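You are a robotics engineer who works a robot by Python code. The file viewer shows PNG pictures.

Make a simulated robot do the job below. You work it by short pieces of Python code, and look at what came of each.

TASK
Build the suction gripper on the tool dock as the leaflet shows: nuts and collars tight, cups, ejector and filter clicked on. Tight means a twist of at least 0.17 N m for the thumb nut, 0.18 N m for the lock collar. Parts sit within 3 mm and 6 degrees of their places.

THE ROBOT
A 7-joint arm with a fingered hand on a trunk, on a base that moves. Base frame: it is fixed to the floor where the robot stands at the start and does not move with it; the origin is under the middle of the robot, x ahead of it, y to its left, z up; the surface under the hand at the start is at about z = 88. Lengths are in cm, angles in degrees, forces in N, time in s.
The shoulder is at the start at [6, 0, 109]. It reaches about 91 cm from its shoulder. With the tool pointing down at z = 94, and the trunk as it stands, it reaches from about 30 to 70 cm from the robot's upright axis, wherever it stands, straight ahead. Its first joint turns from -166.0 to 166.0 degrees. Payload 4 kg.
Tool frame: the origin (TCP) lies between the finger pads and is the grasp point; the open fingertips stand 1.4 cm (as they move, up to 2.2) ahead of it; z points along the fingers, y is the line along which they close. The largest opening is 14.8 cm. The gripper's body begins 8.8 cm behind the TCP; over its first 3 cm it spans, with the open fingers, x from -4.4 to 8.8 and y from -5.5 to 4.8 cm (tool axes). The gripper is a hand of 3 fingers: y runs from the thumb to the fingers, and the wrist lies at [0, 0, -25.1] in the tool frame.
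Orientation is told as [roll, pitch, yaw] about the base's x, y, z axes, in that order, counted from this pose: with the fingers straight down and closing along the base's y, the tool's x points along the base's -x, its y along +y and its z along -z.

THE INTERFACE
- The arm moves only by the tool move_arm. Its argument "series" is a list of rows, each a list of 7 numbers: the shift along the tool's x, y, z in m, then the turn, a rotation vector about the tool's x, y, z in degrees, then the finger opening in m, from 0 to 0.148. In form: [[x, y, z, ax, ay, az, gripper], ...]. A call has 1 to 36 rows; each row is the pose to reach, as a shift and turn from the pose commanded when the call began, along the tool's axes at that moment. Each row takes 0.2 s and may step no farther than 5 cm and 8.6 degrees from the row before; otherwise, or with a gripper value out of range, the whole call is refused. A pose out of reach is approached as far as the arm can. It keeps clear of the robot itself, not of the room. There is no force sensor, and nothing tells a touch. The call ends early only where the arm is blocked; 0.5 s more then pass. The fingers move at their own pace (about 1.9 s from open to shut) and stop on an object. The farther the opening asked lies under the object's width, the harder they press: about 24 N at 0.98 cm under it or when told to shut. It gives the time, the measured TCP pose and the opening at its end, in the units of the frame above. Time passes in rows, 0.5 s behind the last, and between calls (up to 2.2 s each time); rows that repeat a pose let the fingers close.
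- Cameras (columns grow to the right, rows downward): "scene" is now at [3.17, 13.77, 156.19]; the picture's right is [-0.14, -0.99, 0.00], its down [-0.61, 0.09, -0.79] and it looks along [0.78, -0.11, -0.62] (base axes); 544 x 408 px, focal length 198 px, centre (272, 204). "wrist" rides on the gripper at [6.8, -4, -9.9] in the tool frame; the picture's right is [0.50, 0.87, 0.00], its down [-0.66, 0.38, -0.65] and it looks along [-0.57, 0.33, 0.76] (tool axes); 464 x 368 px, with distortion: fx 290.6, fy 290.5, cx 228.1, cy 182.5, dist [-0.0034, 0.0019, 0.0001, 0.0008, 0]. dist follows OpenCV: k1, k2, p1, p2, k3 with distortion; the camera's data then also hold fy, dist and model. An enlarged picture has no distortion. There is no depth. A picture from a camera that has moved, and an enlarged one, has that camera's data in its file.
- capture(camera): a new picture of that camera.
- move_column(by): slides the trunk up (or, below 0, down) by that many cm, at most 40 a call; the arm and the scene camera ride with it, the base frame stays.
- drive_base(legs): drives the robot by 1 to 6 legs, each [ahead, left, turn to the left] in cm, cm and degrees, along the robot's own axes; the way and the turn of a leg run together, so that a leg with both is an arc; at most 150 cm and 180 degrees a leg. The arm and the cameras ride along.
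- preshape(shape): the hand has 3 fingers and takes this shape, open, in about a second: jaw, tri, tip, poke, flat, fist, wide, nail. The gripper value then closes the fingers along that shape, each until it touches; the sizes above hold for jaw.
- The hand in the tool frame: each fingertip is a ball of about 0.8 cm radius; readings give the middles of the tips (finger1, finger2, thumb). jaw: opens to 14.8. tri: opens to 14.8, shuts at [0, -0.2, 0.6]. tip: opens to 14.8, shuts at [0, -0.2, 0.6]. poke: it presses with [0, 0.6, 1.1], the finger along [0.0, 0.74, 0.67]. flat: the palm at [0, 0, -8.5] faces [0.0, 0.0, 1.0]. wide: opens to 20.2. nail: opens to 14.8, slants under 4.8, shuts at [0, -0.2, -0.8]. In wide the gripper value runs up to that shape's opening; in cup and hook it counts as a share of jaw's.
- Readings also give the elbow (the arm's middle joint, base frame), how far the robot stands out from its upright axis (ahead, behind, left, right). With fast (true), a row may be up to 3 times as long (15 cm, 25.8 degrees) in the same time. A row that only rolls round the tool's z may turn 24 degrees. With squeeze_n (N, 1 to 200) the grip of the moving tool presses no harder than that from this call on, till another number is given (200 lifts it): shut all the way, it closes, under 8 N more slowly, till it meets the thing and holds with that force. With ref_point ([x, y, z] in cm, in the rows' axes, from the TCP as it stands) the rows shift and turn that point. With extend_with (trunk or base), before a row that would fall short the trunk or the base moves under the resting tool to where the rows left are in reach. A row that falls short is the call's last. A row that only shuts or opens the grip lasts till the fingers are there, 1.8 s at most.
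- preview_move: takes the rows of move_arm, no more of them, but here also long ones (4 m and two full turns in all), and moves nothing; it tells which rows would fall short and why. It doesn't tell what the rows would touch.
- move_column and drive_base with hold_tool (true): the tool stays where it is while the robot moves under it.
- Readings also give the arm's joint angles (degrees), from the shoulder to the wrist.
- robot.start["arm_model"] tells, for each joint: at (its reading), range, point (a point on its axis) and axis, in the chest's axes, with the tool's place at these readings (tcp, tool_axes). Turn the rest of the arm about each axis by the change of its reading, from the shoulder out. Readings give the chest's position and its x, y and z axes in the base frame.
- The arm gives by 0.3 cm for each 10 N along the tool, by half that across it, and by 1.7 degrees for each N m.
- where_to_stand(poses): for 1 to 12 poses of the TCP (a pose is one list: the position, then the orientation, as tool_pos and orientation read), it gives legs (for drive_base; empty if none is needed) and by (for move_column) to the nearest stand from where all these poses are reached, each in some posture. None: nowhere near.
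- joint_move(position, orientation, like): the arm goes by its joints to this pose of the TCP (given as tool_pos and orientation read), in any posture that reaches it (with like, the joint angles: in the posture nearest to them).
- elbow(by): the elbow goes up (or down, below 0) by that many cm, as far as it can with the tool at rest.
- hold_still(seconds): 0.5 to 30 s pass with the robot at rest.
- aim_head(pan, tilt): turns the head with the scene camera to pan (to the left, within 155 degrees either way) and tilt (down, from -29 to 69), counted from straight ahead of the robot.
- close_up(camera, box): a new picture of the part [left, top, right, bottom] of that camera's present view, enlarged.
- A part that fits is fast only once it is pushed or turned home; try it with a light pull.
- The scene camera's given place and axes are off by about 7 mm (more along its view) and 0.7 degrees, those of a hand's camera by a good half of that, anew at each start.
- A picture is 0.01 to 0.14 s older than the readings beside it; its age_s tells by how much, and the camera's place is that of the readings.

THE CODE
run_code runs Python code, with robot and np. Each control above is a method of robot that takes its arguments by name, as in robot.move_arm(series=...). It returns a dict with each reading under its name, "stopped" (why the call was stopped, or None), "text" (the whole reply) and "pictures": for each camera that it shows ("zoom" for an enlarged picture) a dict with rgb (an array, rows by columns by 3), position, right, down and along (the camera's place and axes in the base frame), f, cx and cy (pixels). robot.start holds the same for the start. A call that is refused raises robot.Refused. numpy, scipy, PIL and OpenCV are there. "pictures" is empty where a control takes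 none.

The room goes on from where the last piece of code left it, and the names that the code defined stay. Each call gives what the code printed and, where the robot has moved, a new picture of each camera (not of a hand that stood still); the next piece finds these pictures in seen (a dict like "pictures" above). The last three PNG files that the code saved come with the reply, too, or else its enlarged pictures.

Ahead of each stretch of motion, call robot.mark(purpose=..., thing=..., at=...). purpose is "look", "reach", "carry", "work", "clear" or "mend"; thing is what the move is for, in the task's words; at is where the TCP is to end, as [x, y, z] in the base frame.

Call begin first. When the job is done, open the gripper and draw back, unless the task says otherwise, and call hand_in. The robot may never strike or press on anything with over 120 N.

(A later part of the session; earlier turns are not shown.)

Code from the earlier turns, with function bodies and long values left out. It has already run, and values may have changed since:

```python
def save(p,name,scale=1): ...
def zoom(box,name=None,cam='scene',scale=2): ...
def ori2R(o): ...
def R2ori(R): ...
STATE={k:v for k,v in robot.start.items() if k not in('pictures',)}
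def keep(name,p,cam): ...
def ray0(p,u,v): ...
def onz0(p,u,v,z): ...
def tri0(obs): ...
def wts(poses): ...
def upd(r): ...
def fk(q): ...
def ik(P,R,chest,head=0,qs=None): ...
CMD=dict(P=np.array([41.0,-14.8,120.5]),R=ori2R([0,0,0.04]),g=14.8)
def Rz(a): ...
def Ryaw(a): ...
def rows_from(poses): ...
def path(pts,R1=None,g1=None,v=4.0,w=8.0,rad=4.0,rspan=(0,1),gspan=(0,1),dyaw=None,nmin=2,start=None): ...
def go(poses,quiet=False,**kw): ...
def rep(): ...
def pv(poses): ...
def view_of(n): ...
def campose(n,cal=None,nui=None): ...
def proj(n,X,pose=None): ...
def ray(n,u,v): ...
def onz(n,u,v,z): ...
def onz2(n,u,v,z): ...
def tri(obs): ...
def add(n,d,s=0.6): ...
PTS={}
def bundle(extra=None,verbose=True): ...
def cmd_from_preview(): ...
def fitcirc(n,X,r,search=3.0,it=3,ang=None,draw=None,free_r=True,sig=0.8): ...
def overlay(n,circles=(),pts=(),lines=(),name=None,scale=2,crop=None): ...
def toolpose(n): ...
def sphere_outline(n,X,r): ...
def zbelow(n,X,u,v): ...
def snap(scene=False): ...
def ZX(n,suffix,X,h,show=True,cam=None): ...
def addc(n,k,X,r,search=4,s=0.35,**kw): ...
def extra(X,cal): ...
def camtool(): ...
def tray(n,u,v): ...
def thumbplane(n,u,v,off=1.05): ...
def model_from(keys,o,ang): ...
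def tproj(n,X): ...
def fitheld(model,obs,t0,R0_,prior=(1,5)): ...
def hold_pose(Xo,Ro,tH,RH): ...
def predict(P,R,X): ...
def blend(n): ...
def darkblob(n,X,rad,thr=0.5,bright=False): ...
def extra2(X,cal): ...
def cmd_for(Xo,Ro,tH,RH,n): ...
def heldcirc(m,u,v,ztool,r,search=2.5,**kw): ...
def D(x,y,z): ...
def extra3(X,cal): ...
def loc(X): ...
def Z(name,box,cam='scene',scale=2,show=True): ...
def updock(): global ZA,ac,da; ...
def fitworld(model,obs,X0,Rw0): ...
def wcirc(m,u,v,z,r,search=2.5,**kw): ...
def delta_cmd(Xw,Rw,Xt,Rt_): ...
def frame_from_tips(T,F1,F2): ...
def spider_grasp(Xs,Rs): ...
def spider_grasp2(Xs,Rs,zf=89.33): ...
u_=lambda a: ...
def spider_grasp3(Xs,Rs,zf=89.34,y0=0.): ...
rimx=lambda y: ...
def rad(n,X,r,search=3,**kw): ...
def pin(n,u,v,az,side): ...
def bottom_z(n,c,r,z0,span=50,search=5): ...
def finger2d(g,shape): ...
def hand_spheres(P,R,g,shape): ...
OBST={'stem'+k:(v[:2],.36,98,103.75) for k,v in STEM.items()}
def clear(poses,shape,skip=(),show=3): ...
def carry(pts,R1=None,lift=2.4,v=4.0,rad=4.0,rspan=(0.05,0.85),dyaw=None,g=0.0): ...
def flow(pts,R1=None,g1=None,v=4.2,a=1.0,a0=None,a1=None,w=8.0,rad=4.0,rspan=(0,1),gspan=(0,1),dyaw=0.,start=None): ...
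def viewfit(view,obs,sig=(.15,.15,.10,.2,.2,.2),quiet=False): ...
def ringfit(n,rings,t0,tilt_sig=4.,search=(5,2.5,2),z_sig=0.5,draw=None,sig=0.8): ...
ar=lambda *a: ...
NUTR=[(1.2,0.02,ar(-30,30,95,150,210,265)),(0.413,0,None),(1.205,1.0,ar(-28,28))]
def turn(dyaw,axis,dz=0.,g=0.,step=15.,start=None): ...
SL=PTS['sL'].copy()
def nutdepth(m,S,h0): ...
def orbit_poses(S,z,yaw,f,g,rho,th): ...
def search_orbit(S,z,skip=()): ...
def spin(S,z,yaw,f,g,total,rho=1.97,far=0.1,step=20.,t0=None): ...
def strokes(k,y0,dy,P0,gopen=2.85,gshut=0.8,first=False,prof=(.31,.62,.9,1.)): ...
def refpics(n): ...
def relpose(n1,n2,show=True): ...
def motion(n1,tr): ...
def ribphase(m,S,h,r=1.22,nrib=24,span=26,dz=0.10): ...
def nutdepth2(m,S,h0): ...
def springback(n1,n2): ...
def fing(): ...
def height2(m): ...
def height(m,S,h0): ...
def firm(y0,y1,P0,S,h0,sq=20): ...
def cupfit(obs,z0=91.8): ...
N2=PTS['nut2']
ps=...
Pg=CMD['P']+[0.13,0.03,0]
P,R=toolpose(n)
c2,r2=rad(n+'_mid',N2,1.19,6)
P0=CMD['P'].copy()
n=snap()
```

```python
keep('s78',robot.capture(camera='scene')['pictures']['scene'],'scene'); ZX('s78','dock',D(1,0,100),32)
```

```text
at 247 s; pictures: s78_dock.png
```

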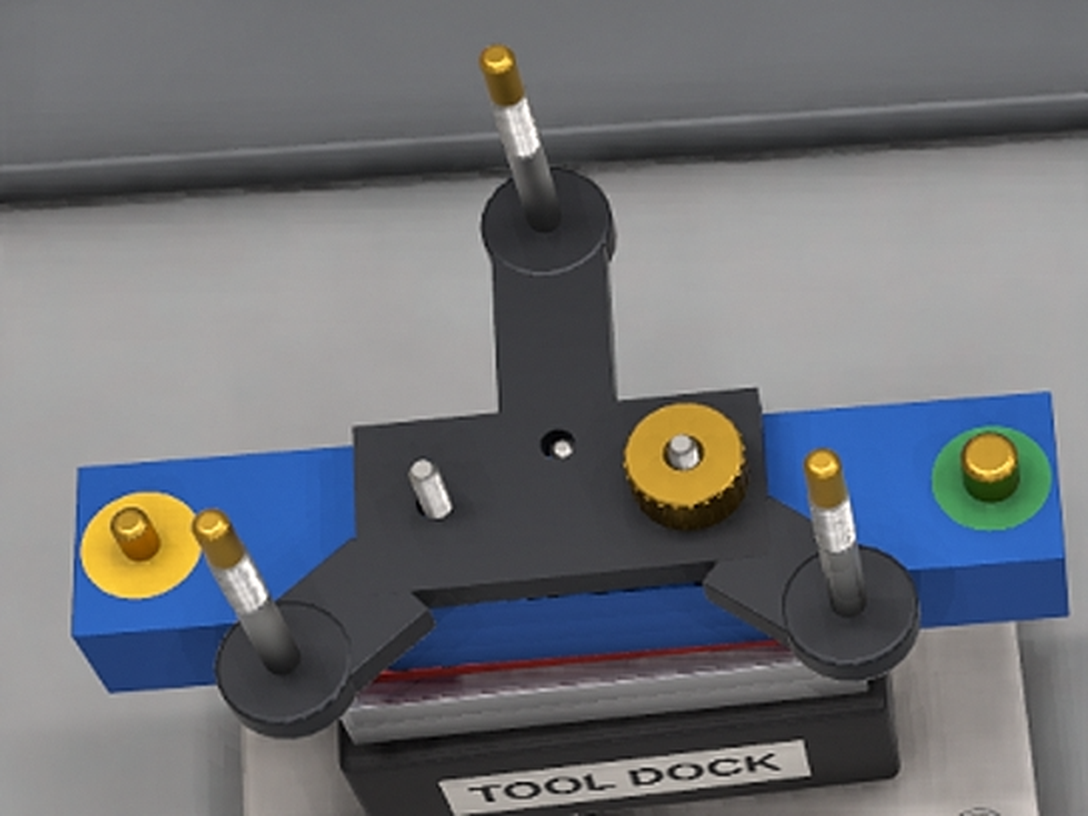

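```python
viewfit('s78',[('s78_dock','sL',422,467,.6),('s78_dock','sR',681,443,.6),('s78_dock','sP',562,447,.8)])
NEW={}
for k,uv in dict(tA=(497,56),tB=(822,461),tC=(210,520),SFL=(353,427),SFR=(758,388),RG=(991,479),RY=(141,544),MNR=(1064,556),MNL=(73,636)).items():
    NEW[k]=onz2('s78_dock',*uv,PTS[k][2]); print(k,loc(NEW[k]),loc(PTS[k]))
for k,uv in dict(pA=(546,221),pB=(849,607),pC=(282,663)).items():
    c,rr=rad('s78_dock',onz2('s78_dock',*uv,98.47),1.4,3); print(k,loc(c))
```

```text
s78 corr [ 0.01  0.02  0.   -0.08 -0.03  0.21] sd [0.13 0.13 0.1  0.14 0.1  0.19] res [ 0.1  1.6 -0.2 -1.9  0.1  0.1]
tA [  6.64    0.015 103.973] [  6.545  -0.108 103.973]
tB [ -3.293  -5.577 103.975] [ -3.384  -5.687 103.975]
tC [ -3.16    5.799 103.974] [ -3.274   5.697 103.974]
SFL [ 2.026  4.24  98.473] [ 1.94   4.106 98.473]
SFR [ 1.94  -4.137 98.469] [ 1.927 -4.195 98.469]
RG [-0.329 -8.728 97.656] [-0.084 -8.839 97.656]
RY [ 0.285  8.84  97.655] [-0.043  8.738 97.655]
MNR [ -2.323 -10.036  97.655] [ -2.096 -10.168  97.655]
MNL [-1.694 10.236 97.656] [-2.039 10.1   97.656]
s78_dock [48.43 32.05 98.47] -> [48.44 32.05 98.47] r 1.366 rms 0.44 used 0.57
pA [ 6.597  0.014 98.47 ]
s78_dock [39.24 25.22 98.47] -> [39.32 25.2  98.47] r 1.365 rms 0.36 used 0.79
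pB [-3.33  -5.594 98.47 ]
s78_dock [37.88 36.54 98.47] -> [37.93 36.51 98.47] r 1.369 rms 0.37 used 0.79
pC [-3.236  5.793 98.47 ]
at 247 s; pictures: none, as the robot has not moved
```

```python
b=None
ZX('s78','low',D(-1,0,95),32); ZX('s78','mid',D(0,0,99),14)
```

```text
at 247 s; pictures: s78_low.png, s78_mid.png
```

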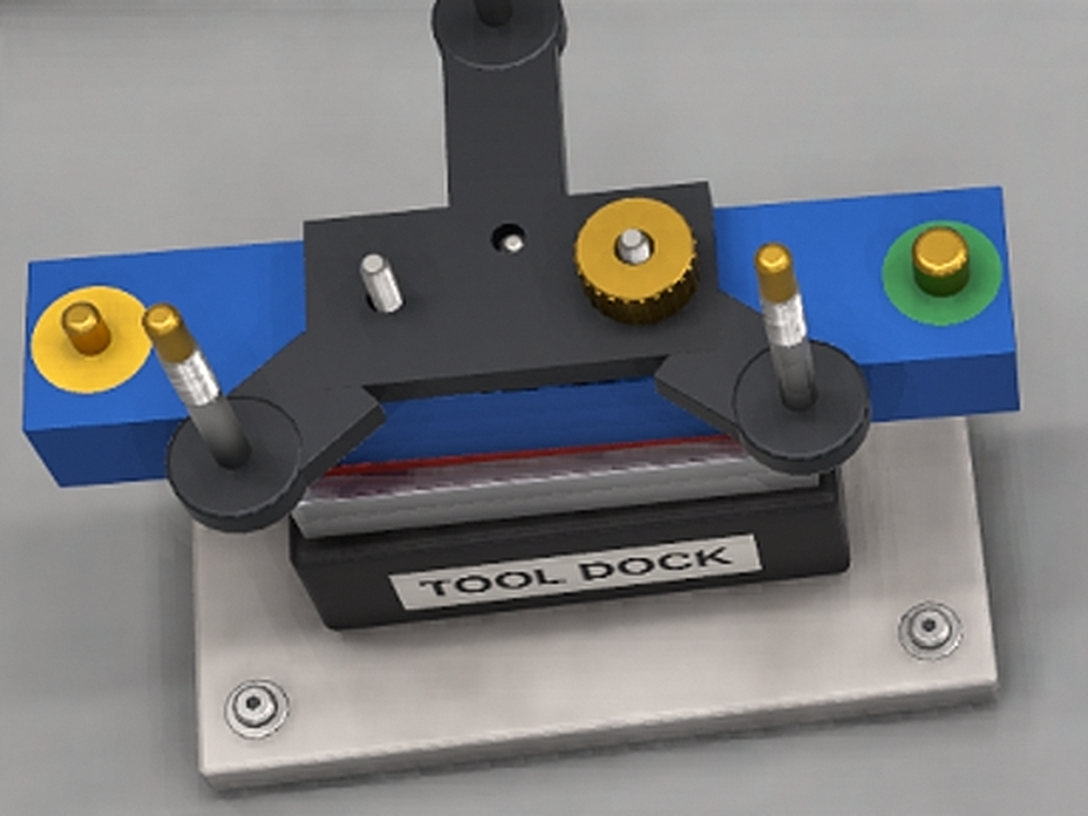

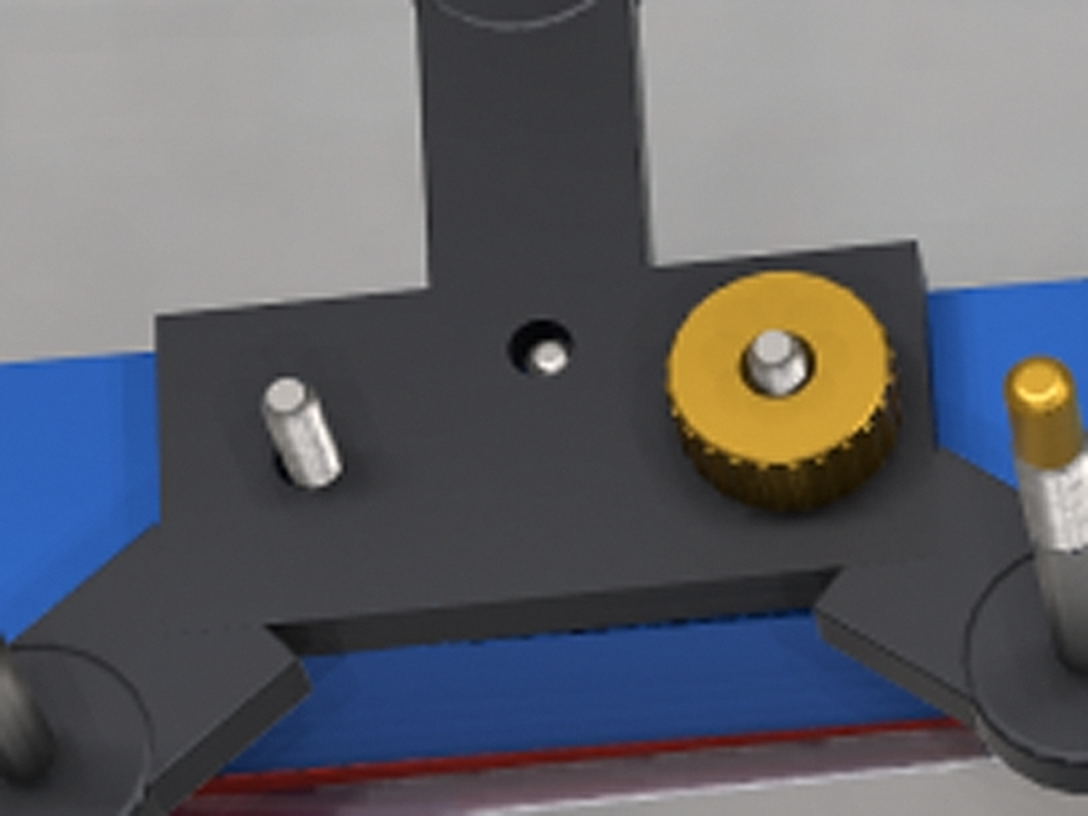

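```python
viewfit('s78',[('s78_low','scNL',254,703,.5),('s78_low','scNR',929,625,.5)],sig=(.1,.1,.08,.1,.1,.1))
for k,(m,u,v) in dict(sL=('s78_mid',287,394),sR=('s78_mid',773,345),tA=('s78_dock',497,56),tB=('s78_low',773,255),tC=('s78_low',162,316),SFL=('s78_mid',156,316),SFR=('s78_mid',916,241),RG=('s78_low',942,273),RY=('s78_low',92,338),MNR=('s78_low',1015,351),MNL=('s78_low',23,431)).items():
    NEW[k]=onz2(m,u,v,PTS[k][2]); print(k,loc(NEW[k]),loc(PTS[k]))
ang=lambda a,b:round(np.degrees(np.arctan2(-(loc(a)-loc(b))[0],(loc(a)-loc(b))[1])),2)
print('adapter',ang(NEW['sL'],NEW['sR']),'manifold',ang(NEW['RY'],NEW['RG']),ang(NEW['MNL'],NEW['MNR']),'spider',ang(NEW['tC'],NEW['tB']),ang(NEW['SFL'],NEW['SFR']),'dock',ang(PTS['scNL'],PTS['scNR']),ang(PTS['scFL'],PTS['scFR']))
for k in 'ABC': OBST['stem'+k]=(NEW['t'+k][:2],.38,98,103.97)
SL2=NEW['sL']
for g,z in [(2.0,100.1),(2.9,99.87)]:
    print(g,z,[(y,)+clear([([SL2[0],SL2[1],z],Ryaw(y),g)],'jaw',skip=('studL',),show=1)[0] for y in [-24,-26,-28,-30,-32,-40,-45,-50,-100,-102,-104,-106]])
```

```text
s78 corr [-0.02 -0.01  0.03  0.01  0.01 -0.01] sd [0.08 0.08 0.07 0.06 0.06 0.07] res [-0.5 -0.1  0.6  0.1]
sL [ 0.011  2.537 99.839] [ 0.008  2.61  99.839]
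sR [-0.069 -2.658 99.876] [ 0.003 -2.594 99.876]
tA [  6.626  -0.079 103.973] [  6.545  -0.108 103.973]
tB [ -3.327  -5.643 103.975] [ -3.384  -5.687 103.975]
tC [ -3.183   5.723 103.974] [ -3.274   5.697 103.974]
SFL [ 2.025  4.172 98.473] [ 1.94   4.106 98.473]
SFR [ 1.922 -4.186 98.469] [ 1.927 -4.195 98.469]
RG [-0.381 -8.796 97.656] [-0.084 -8.839 97.656]
RY [ 0.319  8.78  97.655] [-0.043  8.738 97.655]
MNR [ -2.404 -10.094  97.655] [ -2.096 -10.168  97.655]
MNL [-1.675 10.205 97.656] [-2.039 10.1   97.656]
adapter -0.88 manifold -2.28 -2.06 spider -0.73 -0.71 dock -0.06 -0.07
2.0 100.1 [(-24, 'stemC', (-0.26, 0)), (-26, 'stemC', (-0.11, 0)), (-28, 'stemC', (0.04, 0)), (-30, 'stemC', (0.2, 0)), (-32, 'stemC', (0.34, 0)), (-40, 'stemA', (0.79, 0)), (-45, 'stemA', (0.76, 0)), (-50, 'stemA', (0.83, 0)), (-100, 'stemC', (0.55, 0)), (-102, 'stemC', (0.41, 0)), (-104, 'stemC', (0.27, 0)), (-106, 'stemC', (0.11, 0))]
2.9 99.87 [(-24, 'stemC', (-0.24, 0)), (-26, 'stemC', (-0.09, 0)), (-28, 'stemC', (0.06, 0)), (-30, 'stemC', (0.22, 0)), (-32, 'stemC', (0.37, 0)), (-40, 'stemA', (0.47, 0)), (-45, 'stemA', (0.43, 0)), (-50, 'stemA', (0.52, 0)), (-100, 'stemC', (0.58, 0)), (-102, 'stemC', (0.43, 0)), (-104, 'stemC', (0.29, 0)), (-106, 'stemC', (0.13, 0))]
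at 247 s; pictures: none, as the robot has not moved
```

```python
SL=NEW['sL'].copy(); SL[2]=99.86; SR=NEW['sR'].copy(); SR[2]=99.86
P0=CMD['P'].copy(); Ph=np.array([SL[0]+.05,SL[1]-.07,103.8])
ps=flow([P0+[0,0,4.5],[58,14,107.5],[Ph[0],Ph[1],108.6],Ph],R1=Ryaw(-31),rad=[3,7,2.6],a0=.6,a1=.7,rspan=(.1,.85))
print(len(ps),clear([(p,R,2.2) for p,R,g in ps],'jaw',skip=('nut2',)))
go(ps)
n=snap(scene=True); blend(n)
Z(n+'_mid',[130,50,330,208.6],'wrist'); Z(n+'_all',[40,0,420,301.4],'wrist'); ZX('s'+n[1:],'dock',D(0,2,101),25)
tn,Rn=ringfit(n+'_mid',NUTR,[0,-.07,.31])
```

```text
20 [('stemC', (1.37, 19)), ('cup1', (1.54, 0)), ('cup2', (1.79, 0))]
t 251.6 pos [41.44, 33.65, 103.77] err [-0.19  0.02 -0.03] ori [0.1, 0.3, -30.9] cmd [  0.   0. -31.] open 2.15 
  tips [[1.45, 0.72, 0.49], [-1.57, 0.75, 0.47], [-0.02, -1.94, 0.47]] q [-46.1, 18.7, 1.1, 109.7, -0.1, 51.7, -11.9] chest [7.2, 3.09, 115.41]
w79 tool [ 41.442  33.708 103.901] -cmd [-0.186  0.078  0.101] rot [0.155 0.208 0.132]
w79_mid held [ 0.038 -0.108  0.273  1.298  2.438] sd [0.013 0.007 0.02  0.355 0.344] inl [0.55, 0.93, 0.93]
at 252 s; pictures: scene, wrist, w79_mid.png, w79_all.png, s79_dock.png
```

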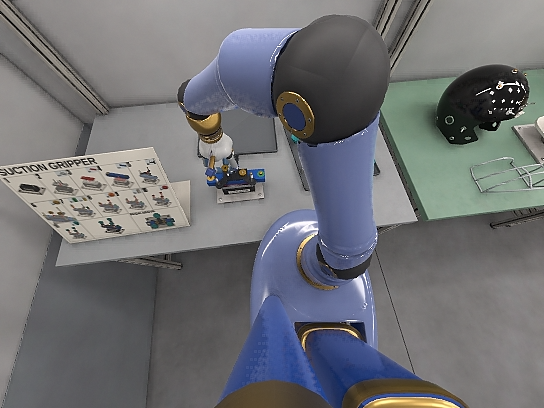

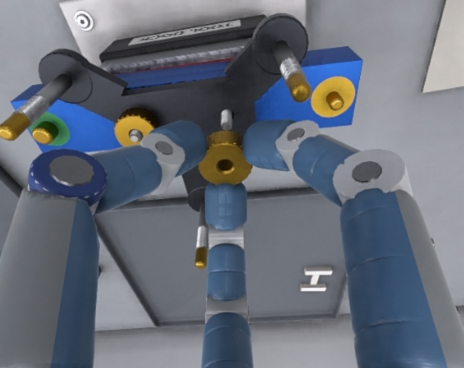

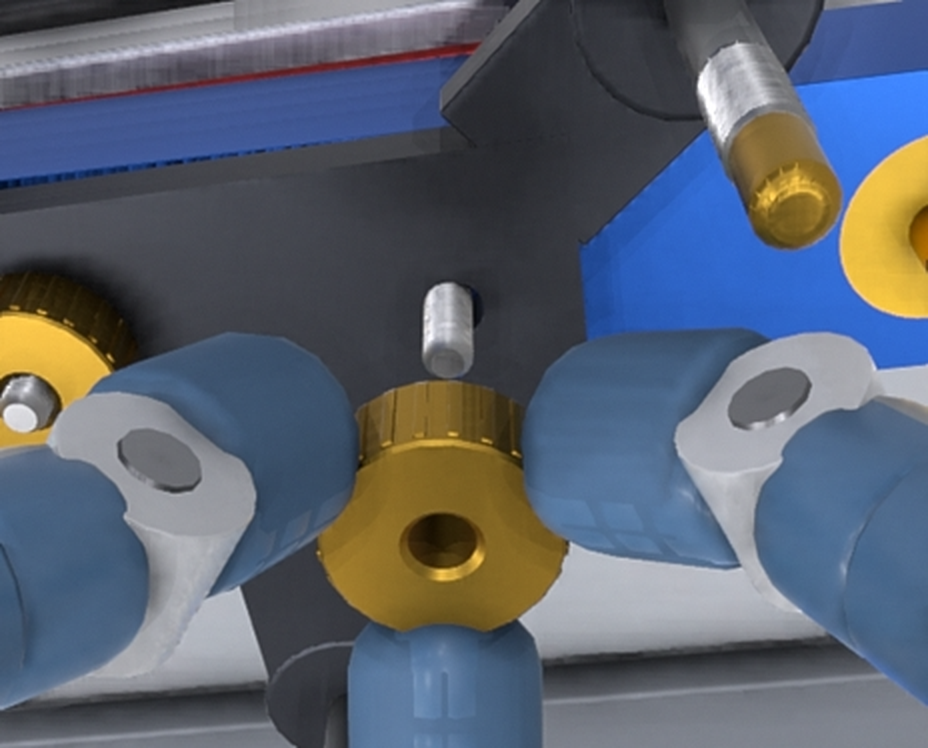

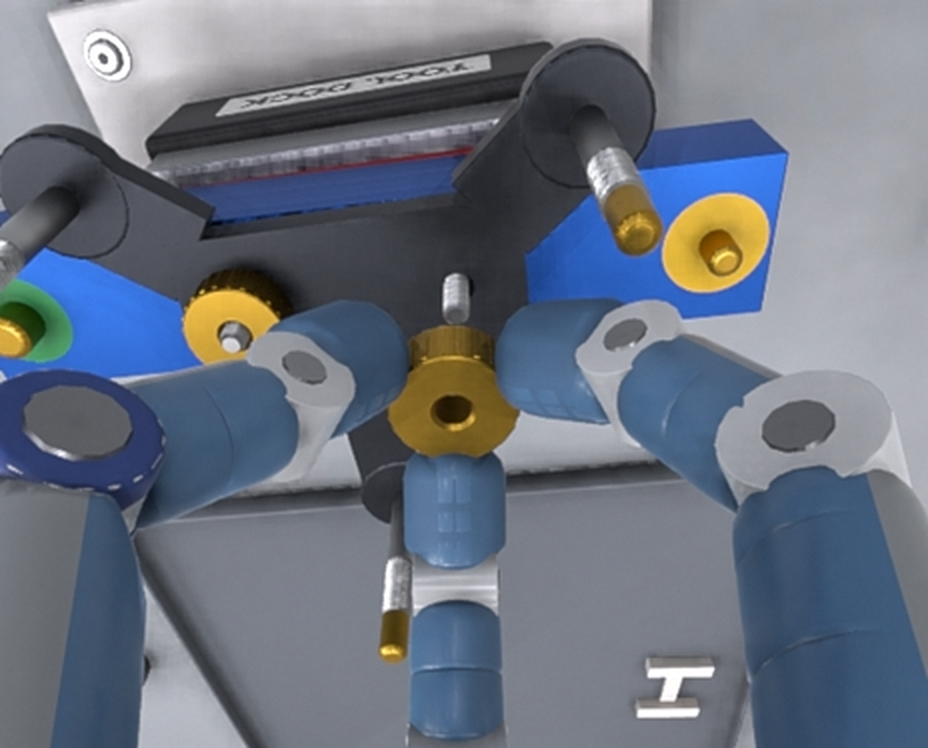

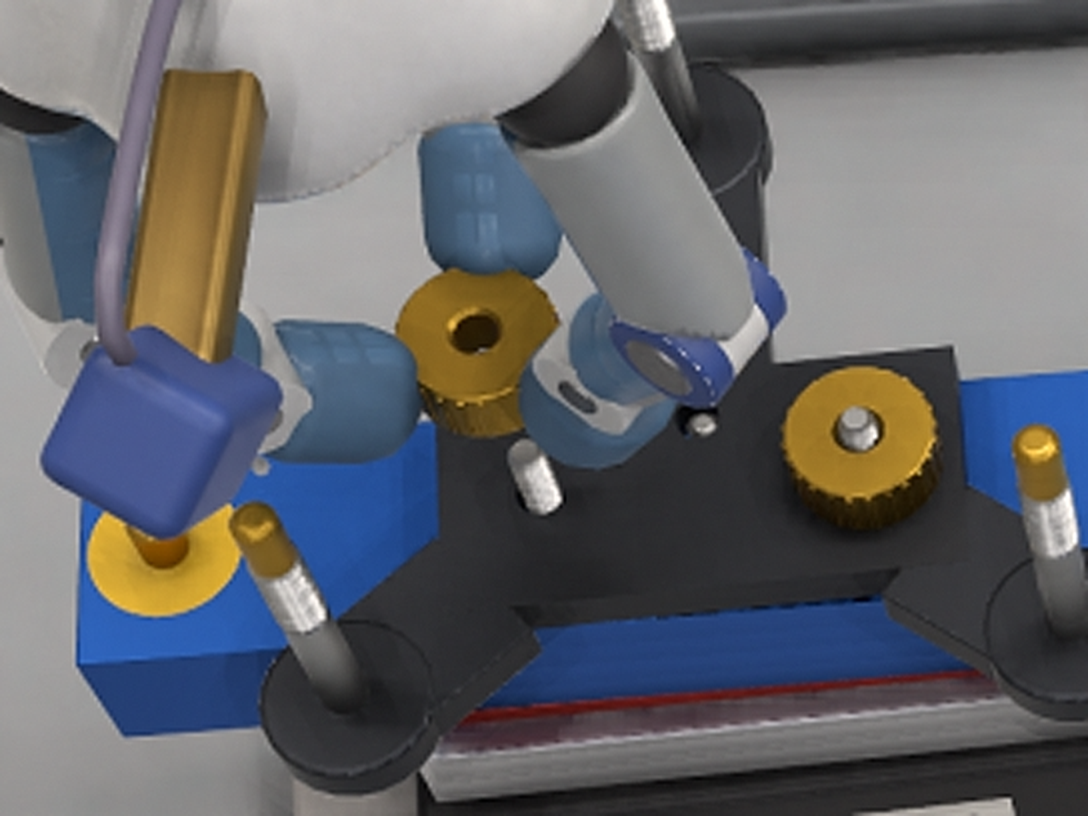

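```python
viewfit('w79',[('w79_mid',SL,448,360,.5),('w79_mid',SR,19,417,.5),('w79_all','scNR',103,58,.6),('w79_mid',NEW['tC'],797,210,1.5)])
P,R=toolpose('w79'); nb=P+R@(tn+Rn@[0,0,1.0]); St=onz2('w79_mid',448,360,99.86); d=St-nb; print('tool',P-CMD['P'],'nut bottom',nb,'stud',St,d)
viewfit('s79',[('s79_dock',SL,527,449,.6),('s79_dock',SR,855,417,.6)])
top=P+R@tn; print('nut top by scene',onz2('s79_dock',474,331,top[2]),'by wrist',top)
```

```text
w79 corr [ 0.05  0.08 -0.02  0.07  0.02 -0.11] sd [0.04 0.04 0.04 0.13 0.13 0.14] res [ 0.2  1.5  0.4 -0.8 -0.7 -0.4 -0.7 -0.8]
tool [-0.046  0.101 -0.009] nut bottom [ 41.441  33.665 102.52 ] stud [41.557 33.698 99.86 ] [ 0.117  0.033 -2.66 ]
s79 corr [-0.04 -0.01  0.03  0.03 -0.   -0.  ] sd [0.13 0.13 0.1  0.12 0.1  0.15] res [-1.1  0.   1.1 -0. ]
nut top by scene [ 41.434  33.689 103.519] by wrist [ 41.492  33.659 103.519]
at 252 s; pictures: none, as the robot has not moved
```

```python
P1=CMD['P']+[0.135,0.025,0]
go(flow([P1+[0,0,-1.0],P1+[0,0,d[2]-0.97-0.08]],v=0.9,a=.5,a1=.08,rad=.6))
n=snap(scene=True); blend(n)
Z(n+'_mid',[130,50,330,208.6],'wrist'); ZX(n,'nut',SL,40); tn2,Rn2=ringfit(n+'_mid',NUTR,tn)
h=height(n+'_nut',SL,-0.03)
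```

```text
t 254.1 pos [41.7, 33.78, 100.15] err [-0.06  0.13  0.06] ori [0.2, -0.1, -31.0] cmd [  0.   0. -31.] open 2.23 
  tips [[1.44, 0.81, 0.49], [-1.4, 0.76, 0.43], [0.03, -1.7, 0.56]] q [-46.1, 22.4, 1.1, 111.9, -0.7, 45.7, -11.5] chest [7.17, 3.09, 115.41]
w80 tool [ 41.622  33.719 100.217] -cmd [-0.141  0.064  0.127] rot [-0.101 -0.196  0.094]
w80_mid held [ 0.109 -0.123  0.182  0.435  1.286] sd [0.014 0.008 0.024 0.422 0.332] inl [0.8, 0.8, 1.0]
w80_nut stud above nut [-0.026 -0.029] knurl (8.04, 31.4) stud in tool [ 0.06 -0.1   0.28]
at 254 s; pictures: scene, wrist, w80_mid.png, w80_nut.png
```

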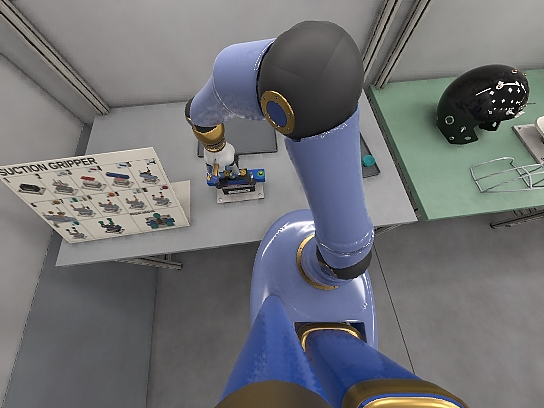

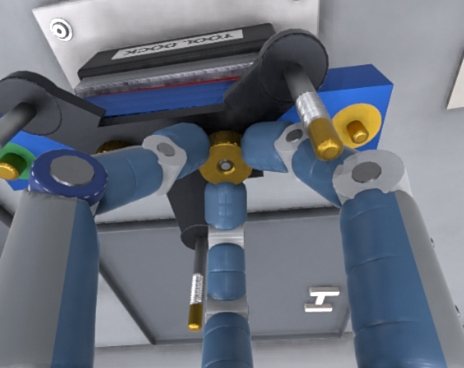

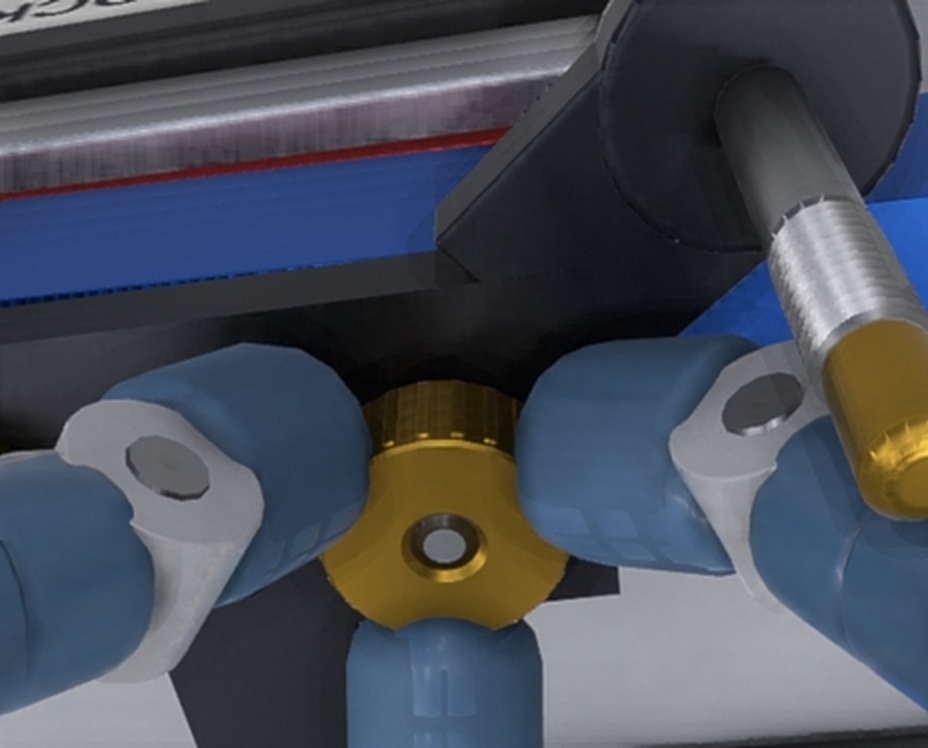

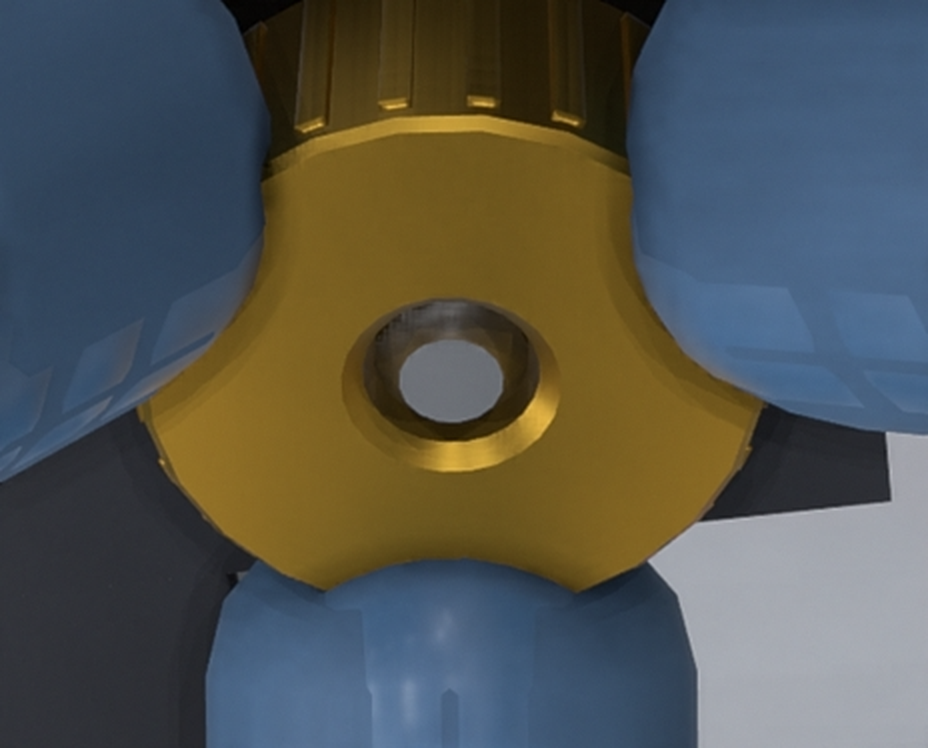

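```python
AXL=(CMD['P']+CMD['R']@[0.06,-0.10,0])[:2]; Pc=np.r_[AXL,99.98]
robot.mark(purpose='work',thing='second thumb nut',at=Pc.tolist())
go(turn(-74,AXL,step=8.4),quiet=True)
HL=[h]
for i in range(3):
    go(strokes(3,-30,75,Pc,gopen=2.9,gshut=0.,prof=(.25,.5,.75,1.)),squeeze_n=12,quiet=True)
    n=snap(); blend(n); ZX(n,'nut',SL,40); HL.append(height(n+'_nut',SL,HL[-1]+.05)); print(STATE['time'],fing(),[t[2] for t in STATE['fingertips']])
    if HL[-1]-HL[-2]<0.045 or min(t[2] for t in STATE['fingertips'])<0.35: break
print(np.round(HL,3))
```

```text
w81 tool [41.56  33.662 99.999] -cmd [-0.099  0.062  0.019] rot [-0.14   0.266 -0.14 ]
w81_nut stud above nut [0.058 0.051] knurl (0.55, 44.2) stud in tool [0.03 0.03 0.12]
267.6 ('r', array([1.78, 1.73, 1.7 ]), 'az', array([-2.9,  2.4,  1. ])) [0.53, 0.48, 0.56]
w82 tool [ 41.519  33.638 100.099] -cmd [-0.14   0.038  0.119] rot [ 0.007  0.006 -0.11 ]
w82_nut stud above nut [0.119 0.11 ] knurl (8.63, 42.3) stud in tool [-0.03 -0.    0.15]
279.4 ('r', array([1.78, 1.71, 1.7 ]), 'az', array([-2.9, -4.2,  1. ])) [0.53, 0.52, 0.56]
w83 tool [41.682 33.74  99.941] -cmd [ 0.023  0.14  -0.039] rot [-0.135  0.208 -0.202]
w83_nut stud above nut [0.176 0.172] knurl (10.29, 45.6) stud in tool [0.02 0.   0.1 ]
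290.3 ('r', array([1.49, 1.51, 1.54]), 'az', array([-1.2, -2.8,  0.4])) [0.65, 0.45, 0.54]
[-0.028  0.055  0.115  0.174]
at 290 s; pictures: scene, wrist, w81_nut.png, w82_nut.png, w83_nut.png
```

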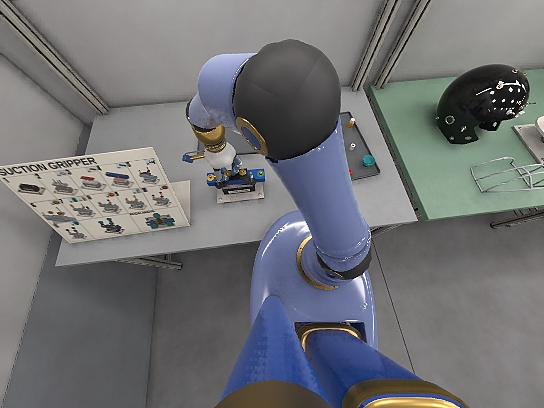

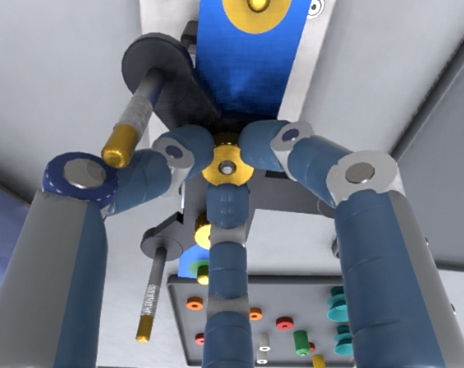

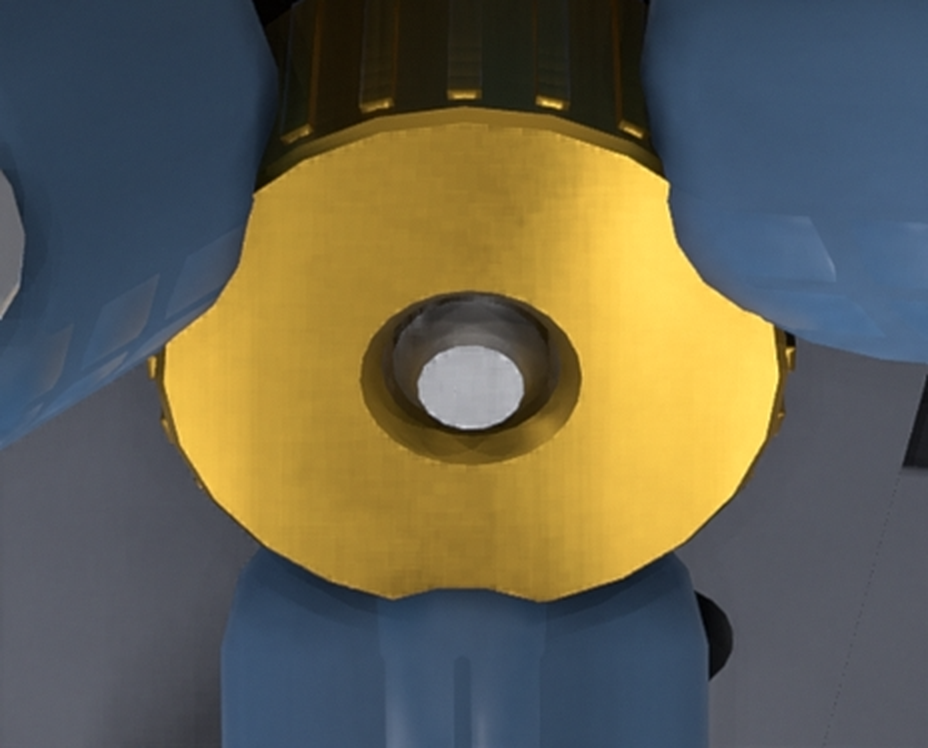

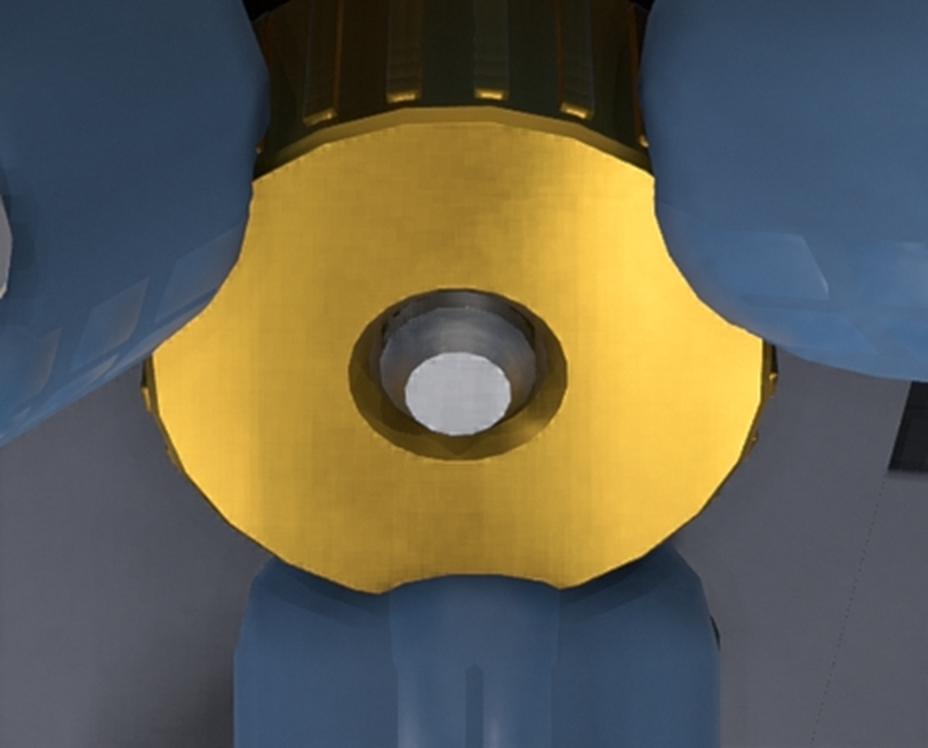

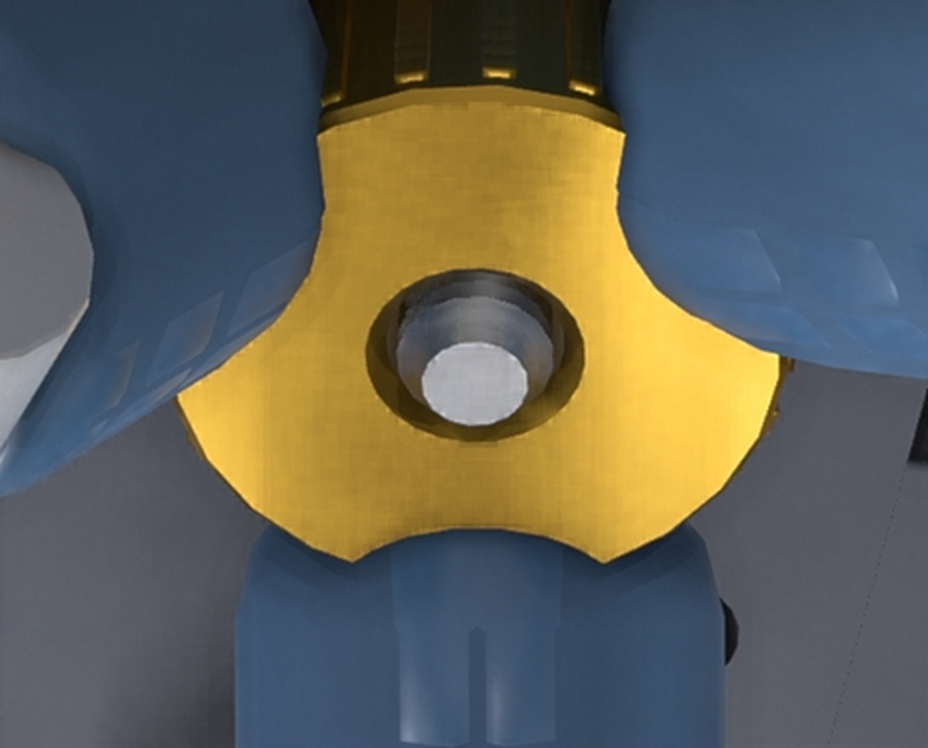

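```python
Pc=np.r_[AXL,99.88]
for i in range(3):
    go(strokes(3,-30,75,Pc,gopen=2.9,gshut=0.,prof=(.25,.5,.75,1.)),squeeze_n=12,quiet=True)
    n=snap(); blend(n); ZX(n,'nut',SL,40); HL.append(height(n+'_nut',SL,HL[-1]+.05)); print(STATE['time'],fing(),[t[2] for t in STATE['fingertips']])
    if HL[-1]-HL[-2]<0.045 or min(t[2] for t in STATE['fingertips'])<0.35: break
print(np.round(HL,3))
keep('s'+n[1:],robot.capture(camera='scene')['pictures']['scene'],'scene'); ZX('s'+n[1:],'low',D(-1,0,95),32)
```

```text
w84 tool [41.621 33.684 99.853] -cmd [-0.038  0.085 -0.027] rot [-0.156  0.214  0.025]
w84_nut stud above nut [0.228 0.228] knurl (4.19, 38.3) stud in tool [ 0.16 -0.01  0.01]
301.6 ('r', array([1.76, 1.48, 1.47]), 'az', array([1.1, 2.2, 1.2])) [0.54, 0.52, 0.47]
w85 tool [41.657 33.503 99.885] -cmd [-0.003 -0.097  0.005] rot [-0.074 -0.141  0.129]
w85_nut stud above nut [0.281 0.282] knurl (10.6, 38.8) stud in tool [ 0.05 -0.06 -0.  ]
312.9 ('r', array([1.44, 1.34, 1.47]), 'az', array([6.6, 6.3, 1.2])) [0.51, 0.51, 0.47]
w86 tool [ 41.657  33.697 100.015] -cmd [-0.002  0.097  0.135] rot [-0.112  0.007 -0.125]
w86_nut stud above nut [0.328 0.325] knurl (4.2, 39.7) stud in tool [-0.03 -0.05  0.02]
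323.3 ('r', array([1.43, 1.4 , 1.53]), 'az', array([-6.1, -4.3,  0. ])) [0.36, 0.41, 0.44]
[-0.028  0.055  0.115  0.174  0.228  0.281  0.327]
at 323 s; pictures: scene, wrist, w85_nut.png, w86_nut.png, s86_low.png
```

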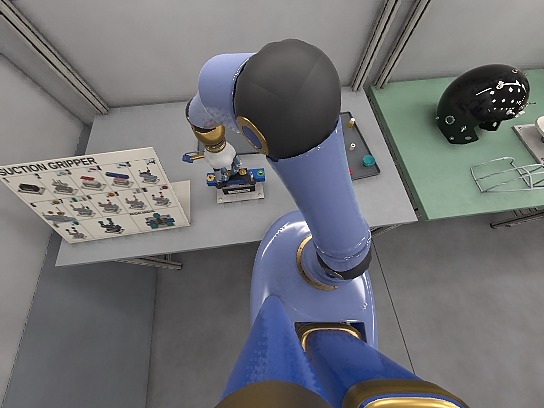

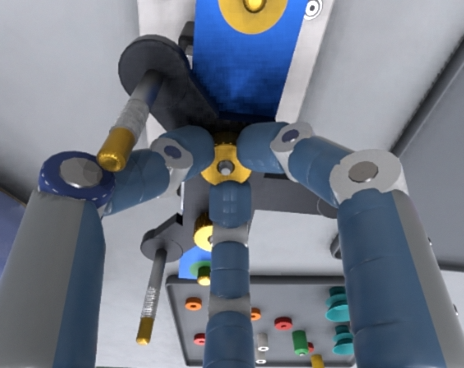

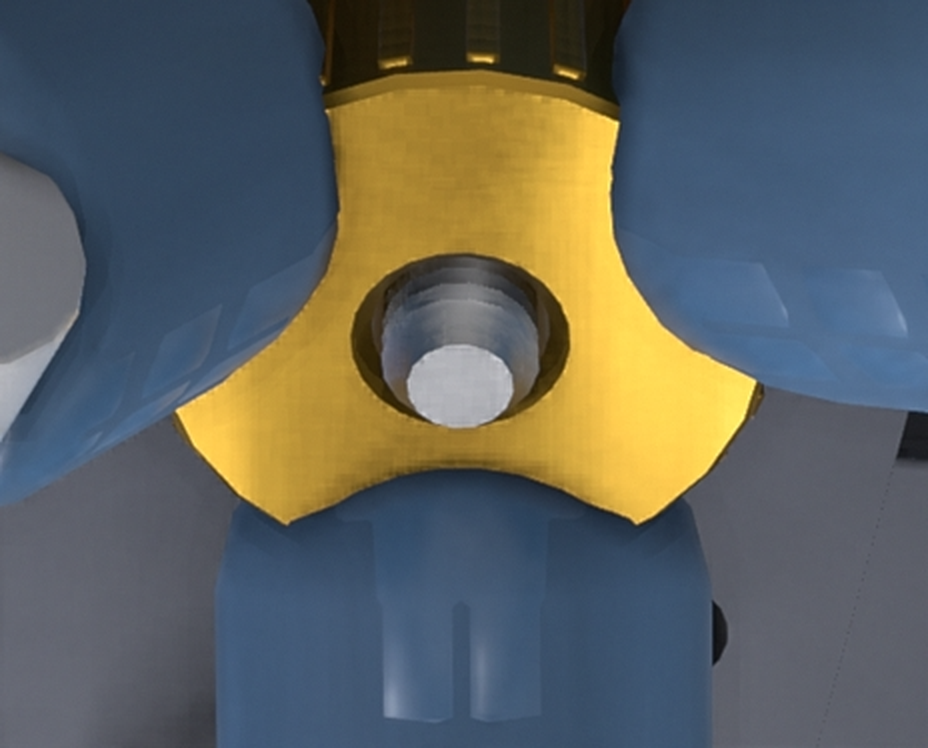

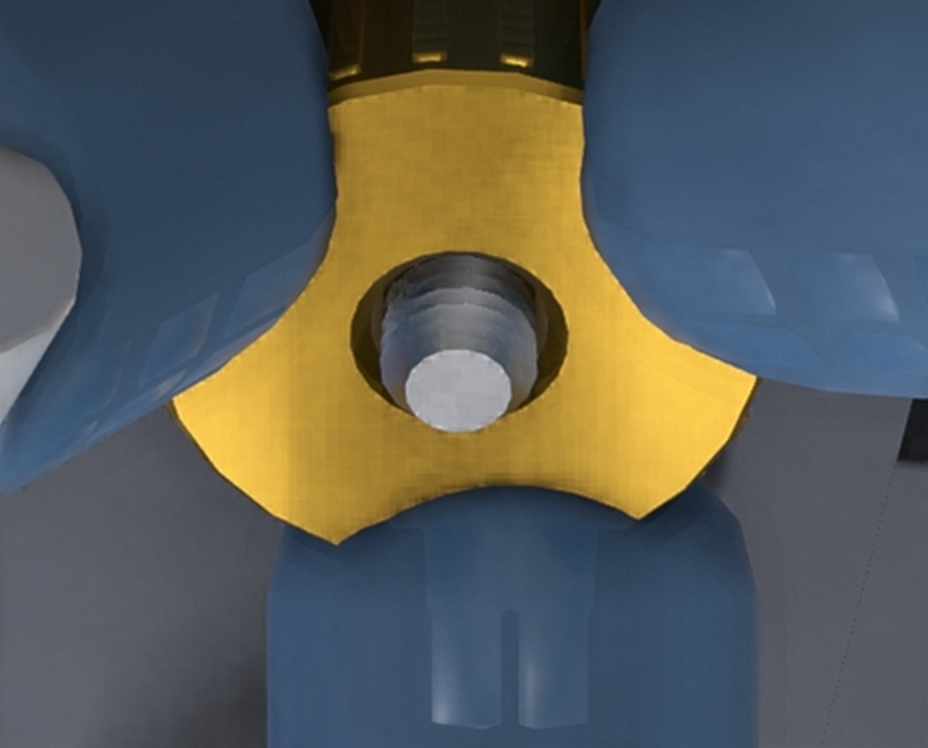

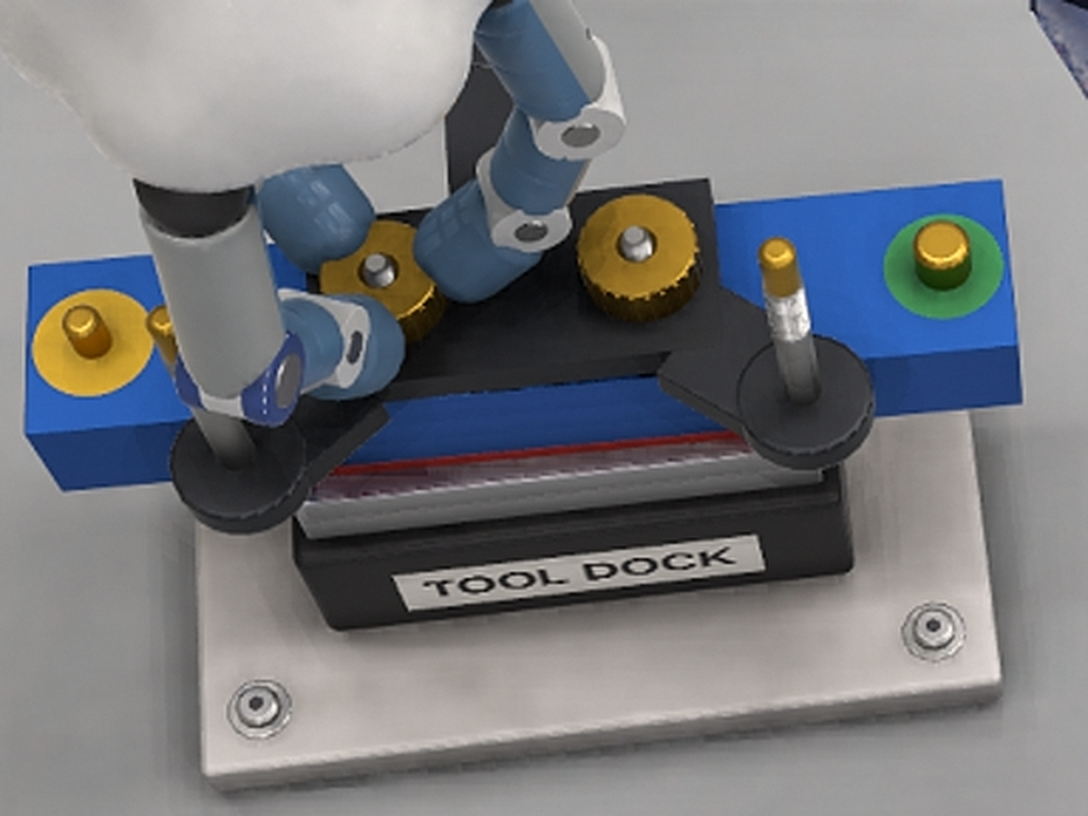

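```python
def stackpose(m,ref,pts):
    viewfit(view_of(m),[(m,k,u,v,.5) for k,(u,v) in ref.items()],sig=(.1,.1,.08,.1,.1,.1),quiet=True); N={}
    for k,(u,v) in pts.items(): N[k]=onz2(m,u,v,PTS[k][2])
    print({k:loc(x)[:2].round(2).tolist() for k,x in N.items()})
    for nm,a,b in [('adapter','sL','sR'),('manifold','RY','RG'),('manifold','MNL','MNR'),('spider','tC','tB')]:
        if a in N and b in N: print(nm,ang(N[a],N[b]),end='  ')
    print(); return N
N=stackpose('s86_low',dict(scNL=(256,704),scNR=(933,626)),dict(sL=(375,263),sR=(636,237),RG=(944,266),RY=(94,342),MNR=(1018,344),MNL=(25,434)))
Pc=CMD['P'].copy(); Pw=Pc+[0,0,-2.35]
robot.mark(purpose='mend',thing='blue manifold',at=Pw.tolist())
ps=[(Pc+[0,0,.15],Ryaw(-105),3.2)]+[(Pc+[0,0,z],Ryaw(y),g) for z,y,g in [(.5,-98,5),(.7,-90,7),(.7,-84,9),(.7,-81,11),(.7,-80,12.6),(.6,-80,13.4),(.3,-80,13.4),(-.5,-80,13.4),(-1.5,-80,13.4),(-2.15,-80,13.4),(-2.35,-80,13.4)]]
print(clear(ps,'jaw',skip=('studL',)))
go(ps)
n=snap(scene=True); blend(n); ZX('s'+n[1:],'low',D(-1,0,95),32); Z(n+'_r',[264,0,464,158.6],'wrist')
P,R=toolpose(n); print([loc(P+R@np.array(t)) for t in STATE['fingertips']])
```

```text
{'sL': [0.02, 2.56], 'sR': [-0.07, -2.68], 'RG': [-0.2, -8.78], 'RY': [0.23, 8.79], 'MNR': [-2.23, -10.1], 'MNL': [-1.73, 10.21]}
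adapter -0.95  manifold -1.41  manifold -1.39  
[('nutR', (0.01, 1)), ('stemC', (0.28, 0)), ('studR', (0.8, 1))]
t 327.4 pos [41.62, 33.6, 97.66] err [-0.04  0.    0.13] ori [0.0, -0.1, -80.1] cmd [  0.   0. -80.] open 13.2 
  tips [[6.37, 3.69, 0.56], [-6.49, 3.83, 0.64], [-0.11, -7.53, 0.6]] q [-55.1, 25.3, -9.6, 113.2, 6.0, 42.0, 32.0] chest [7.16, 3.07, 115.41]
w87 tool [41.493 33.753 97.619] -cmd [-0.166  0.153  0.089] rot [-0.109 -0.087 -0.091]
[array([ 3.447,  8.994, 97.018]), array([ 4.14 , -3.848, 96.955]), array([-7.484,  2.038, 96.982])]
at 327 s; pictures: scene, wrist, s87_low.png, w87_r.png
```

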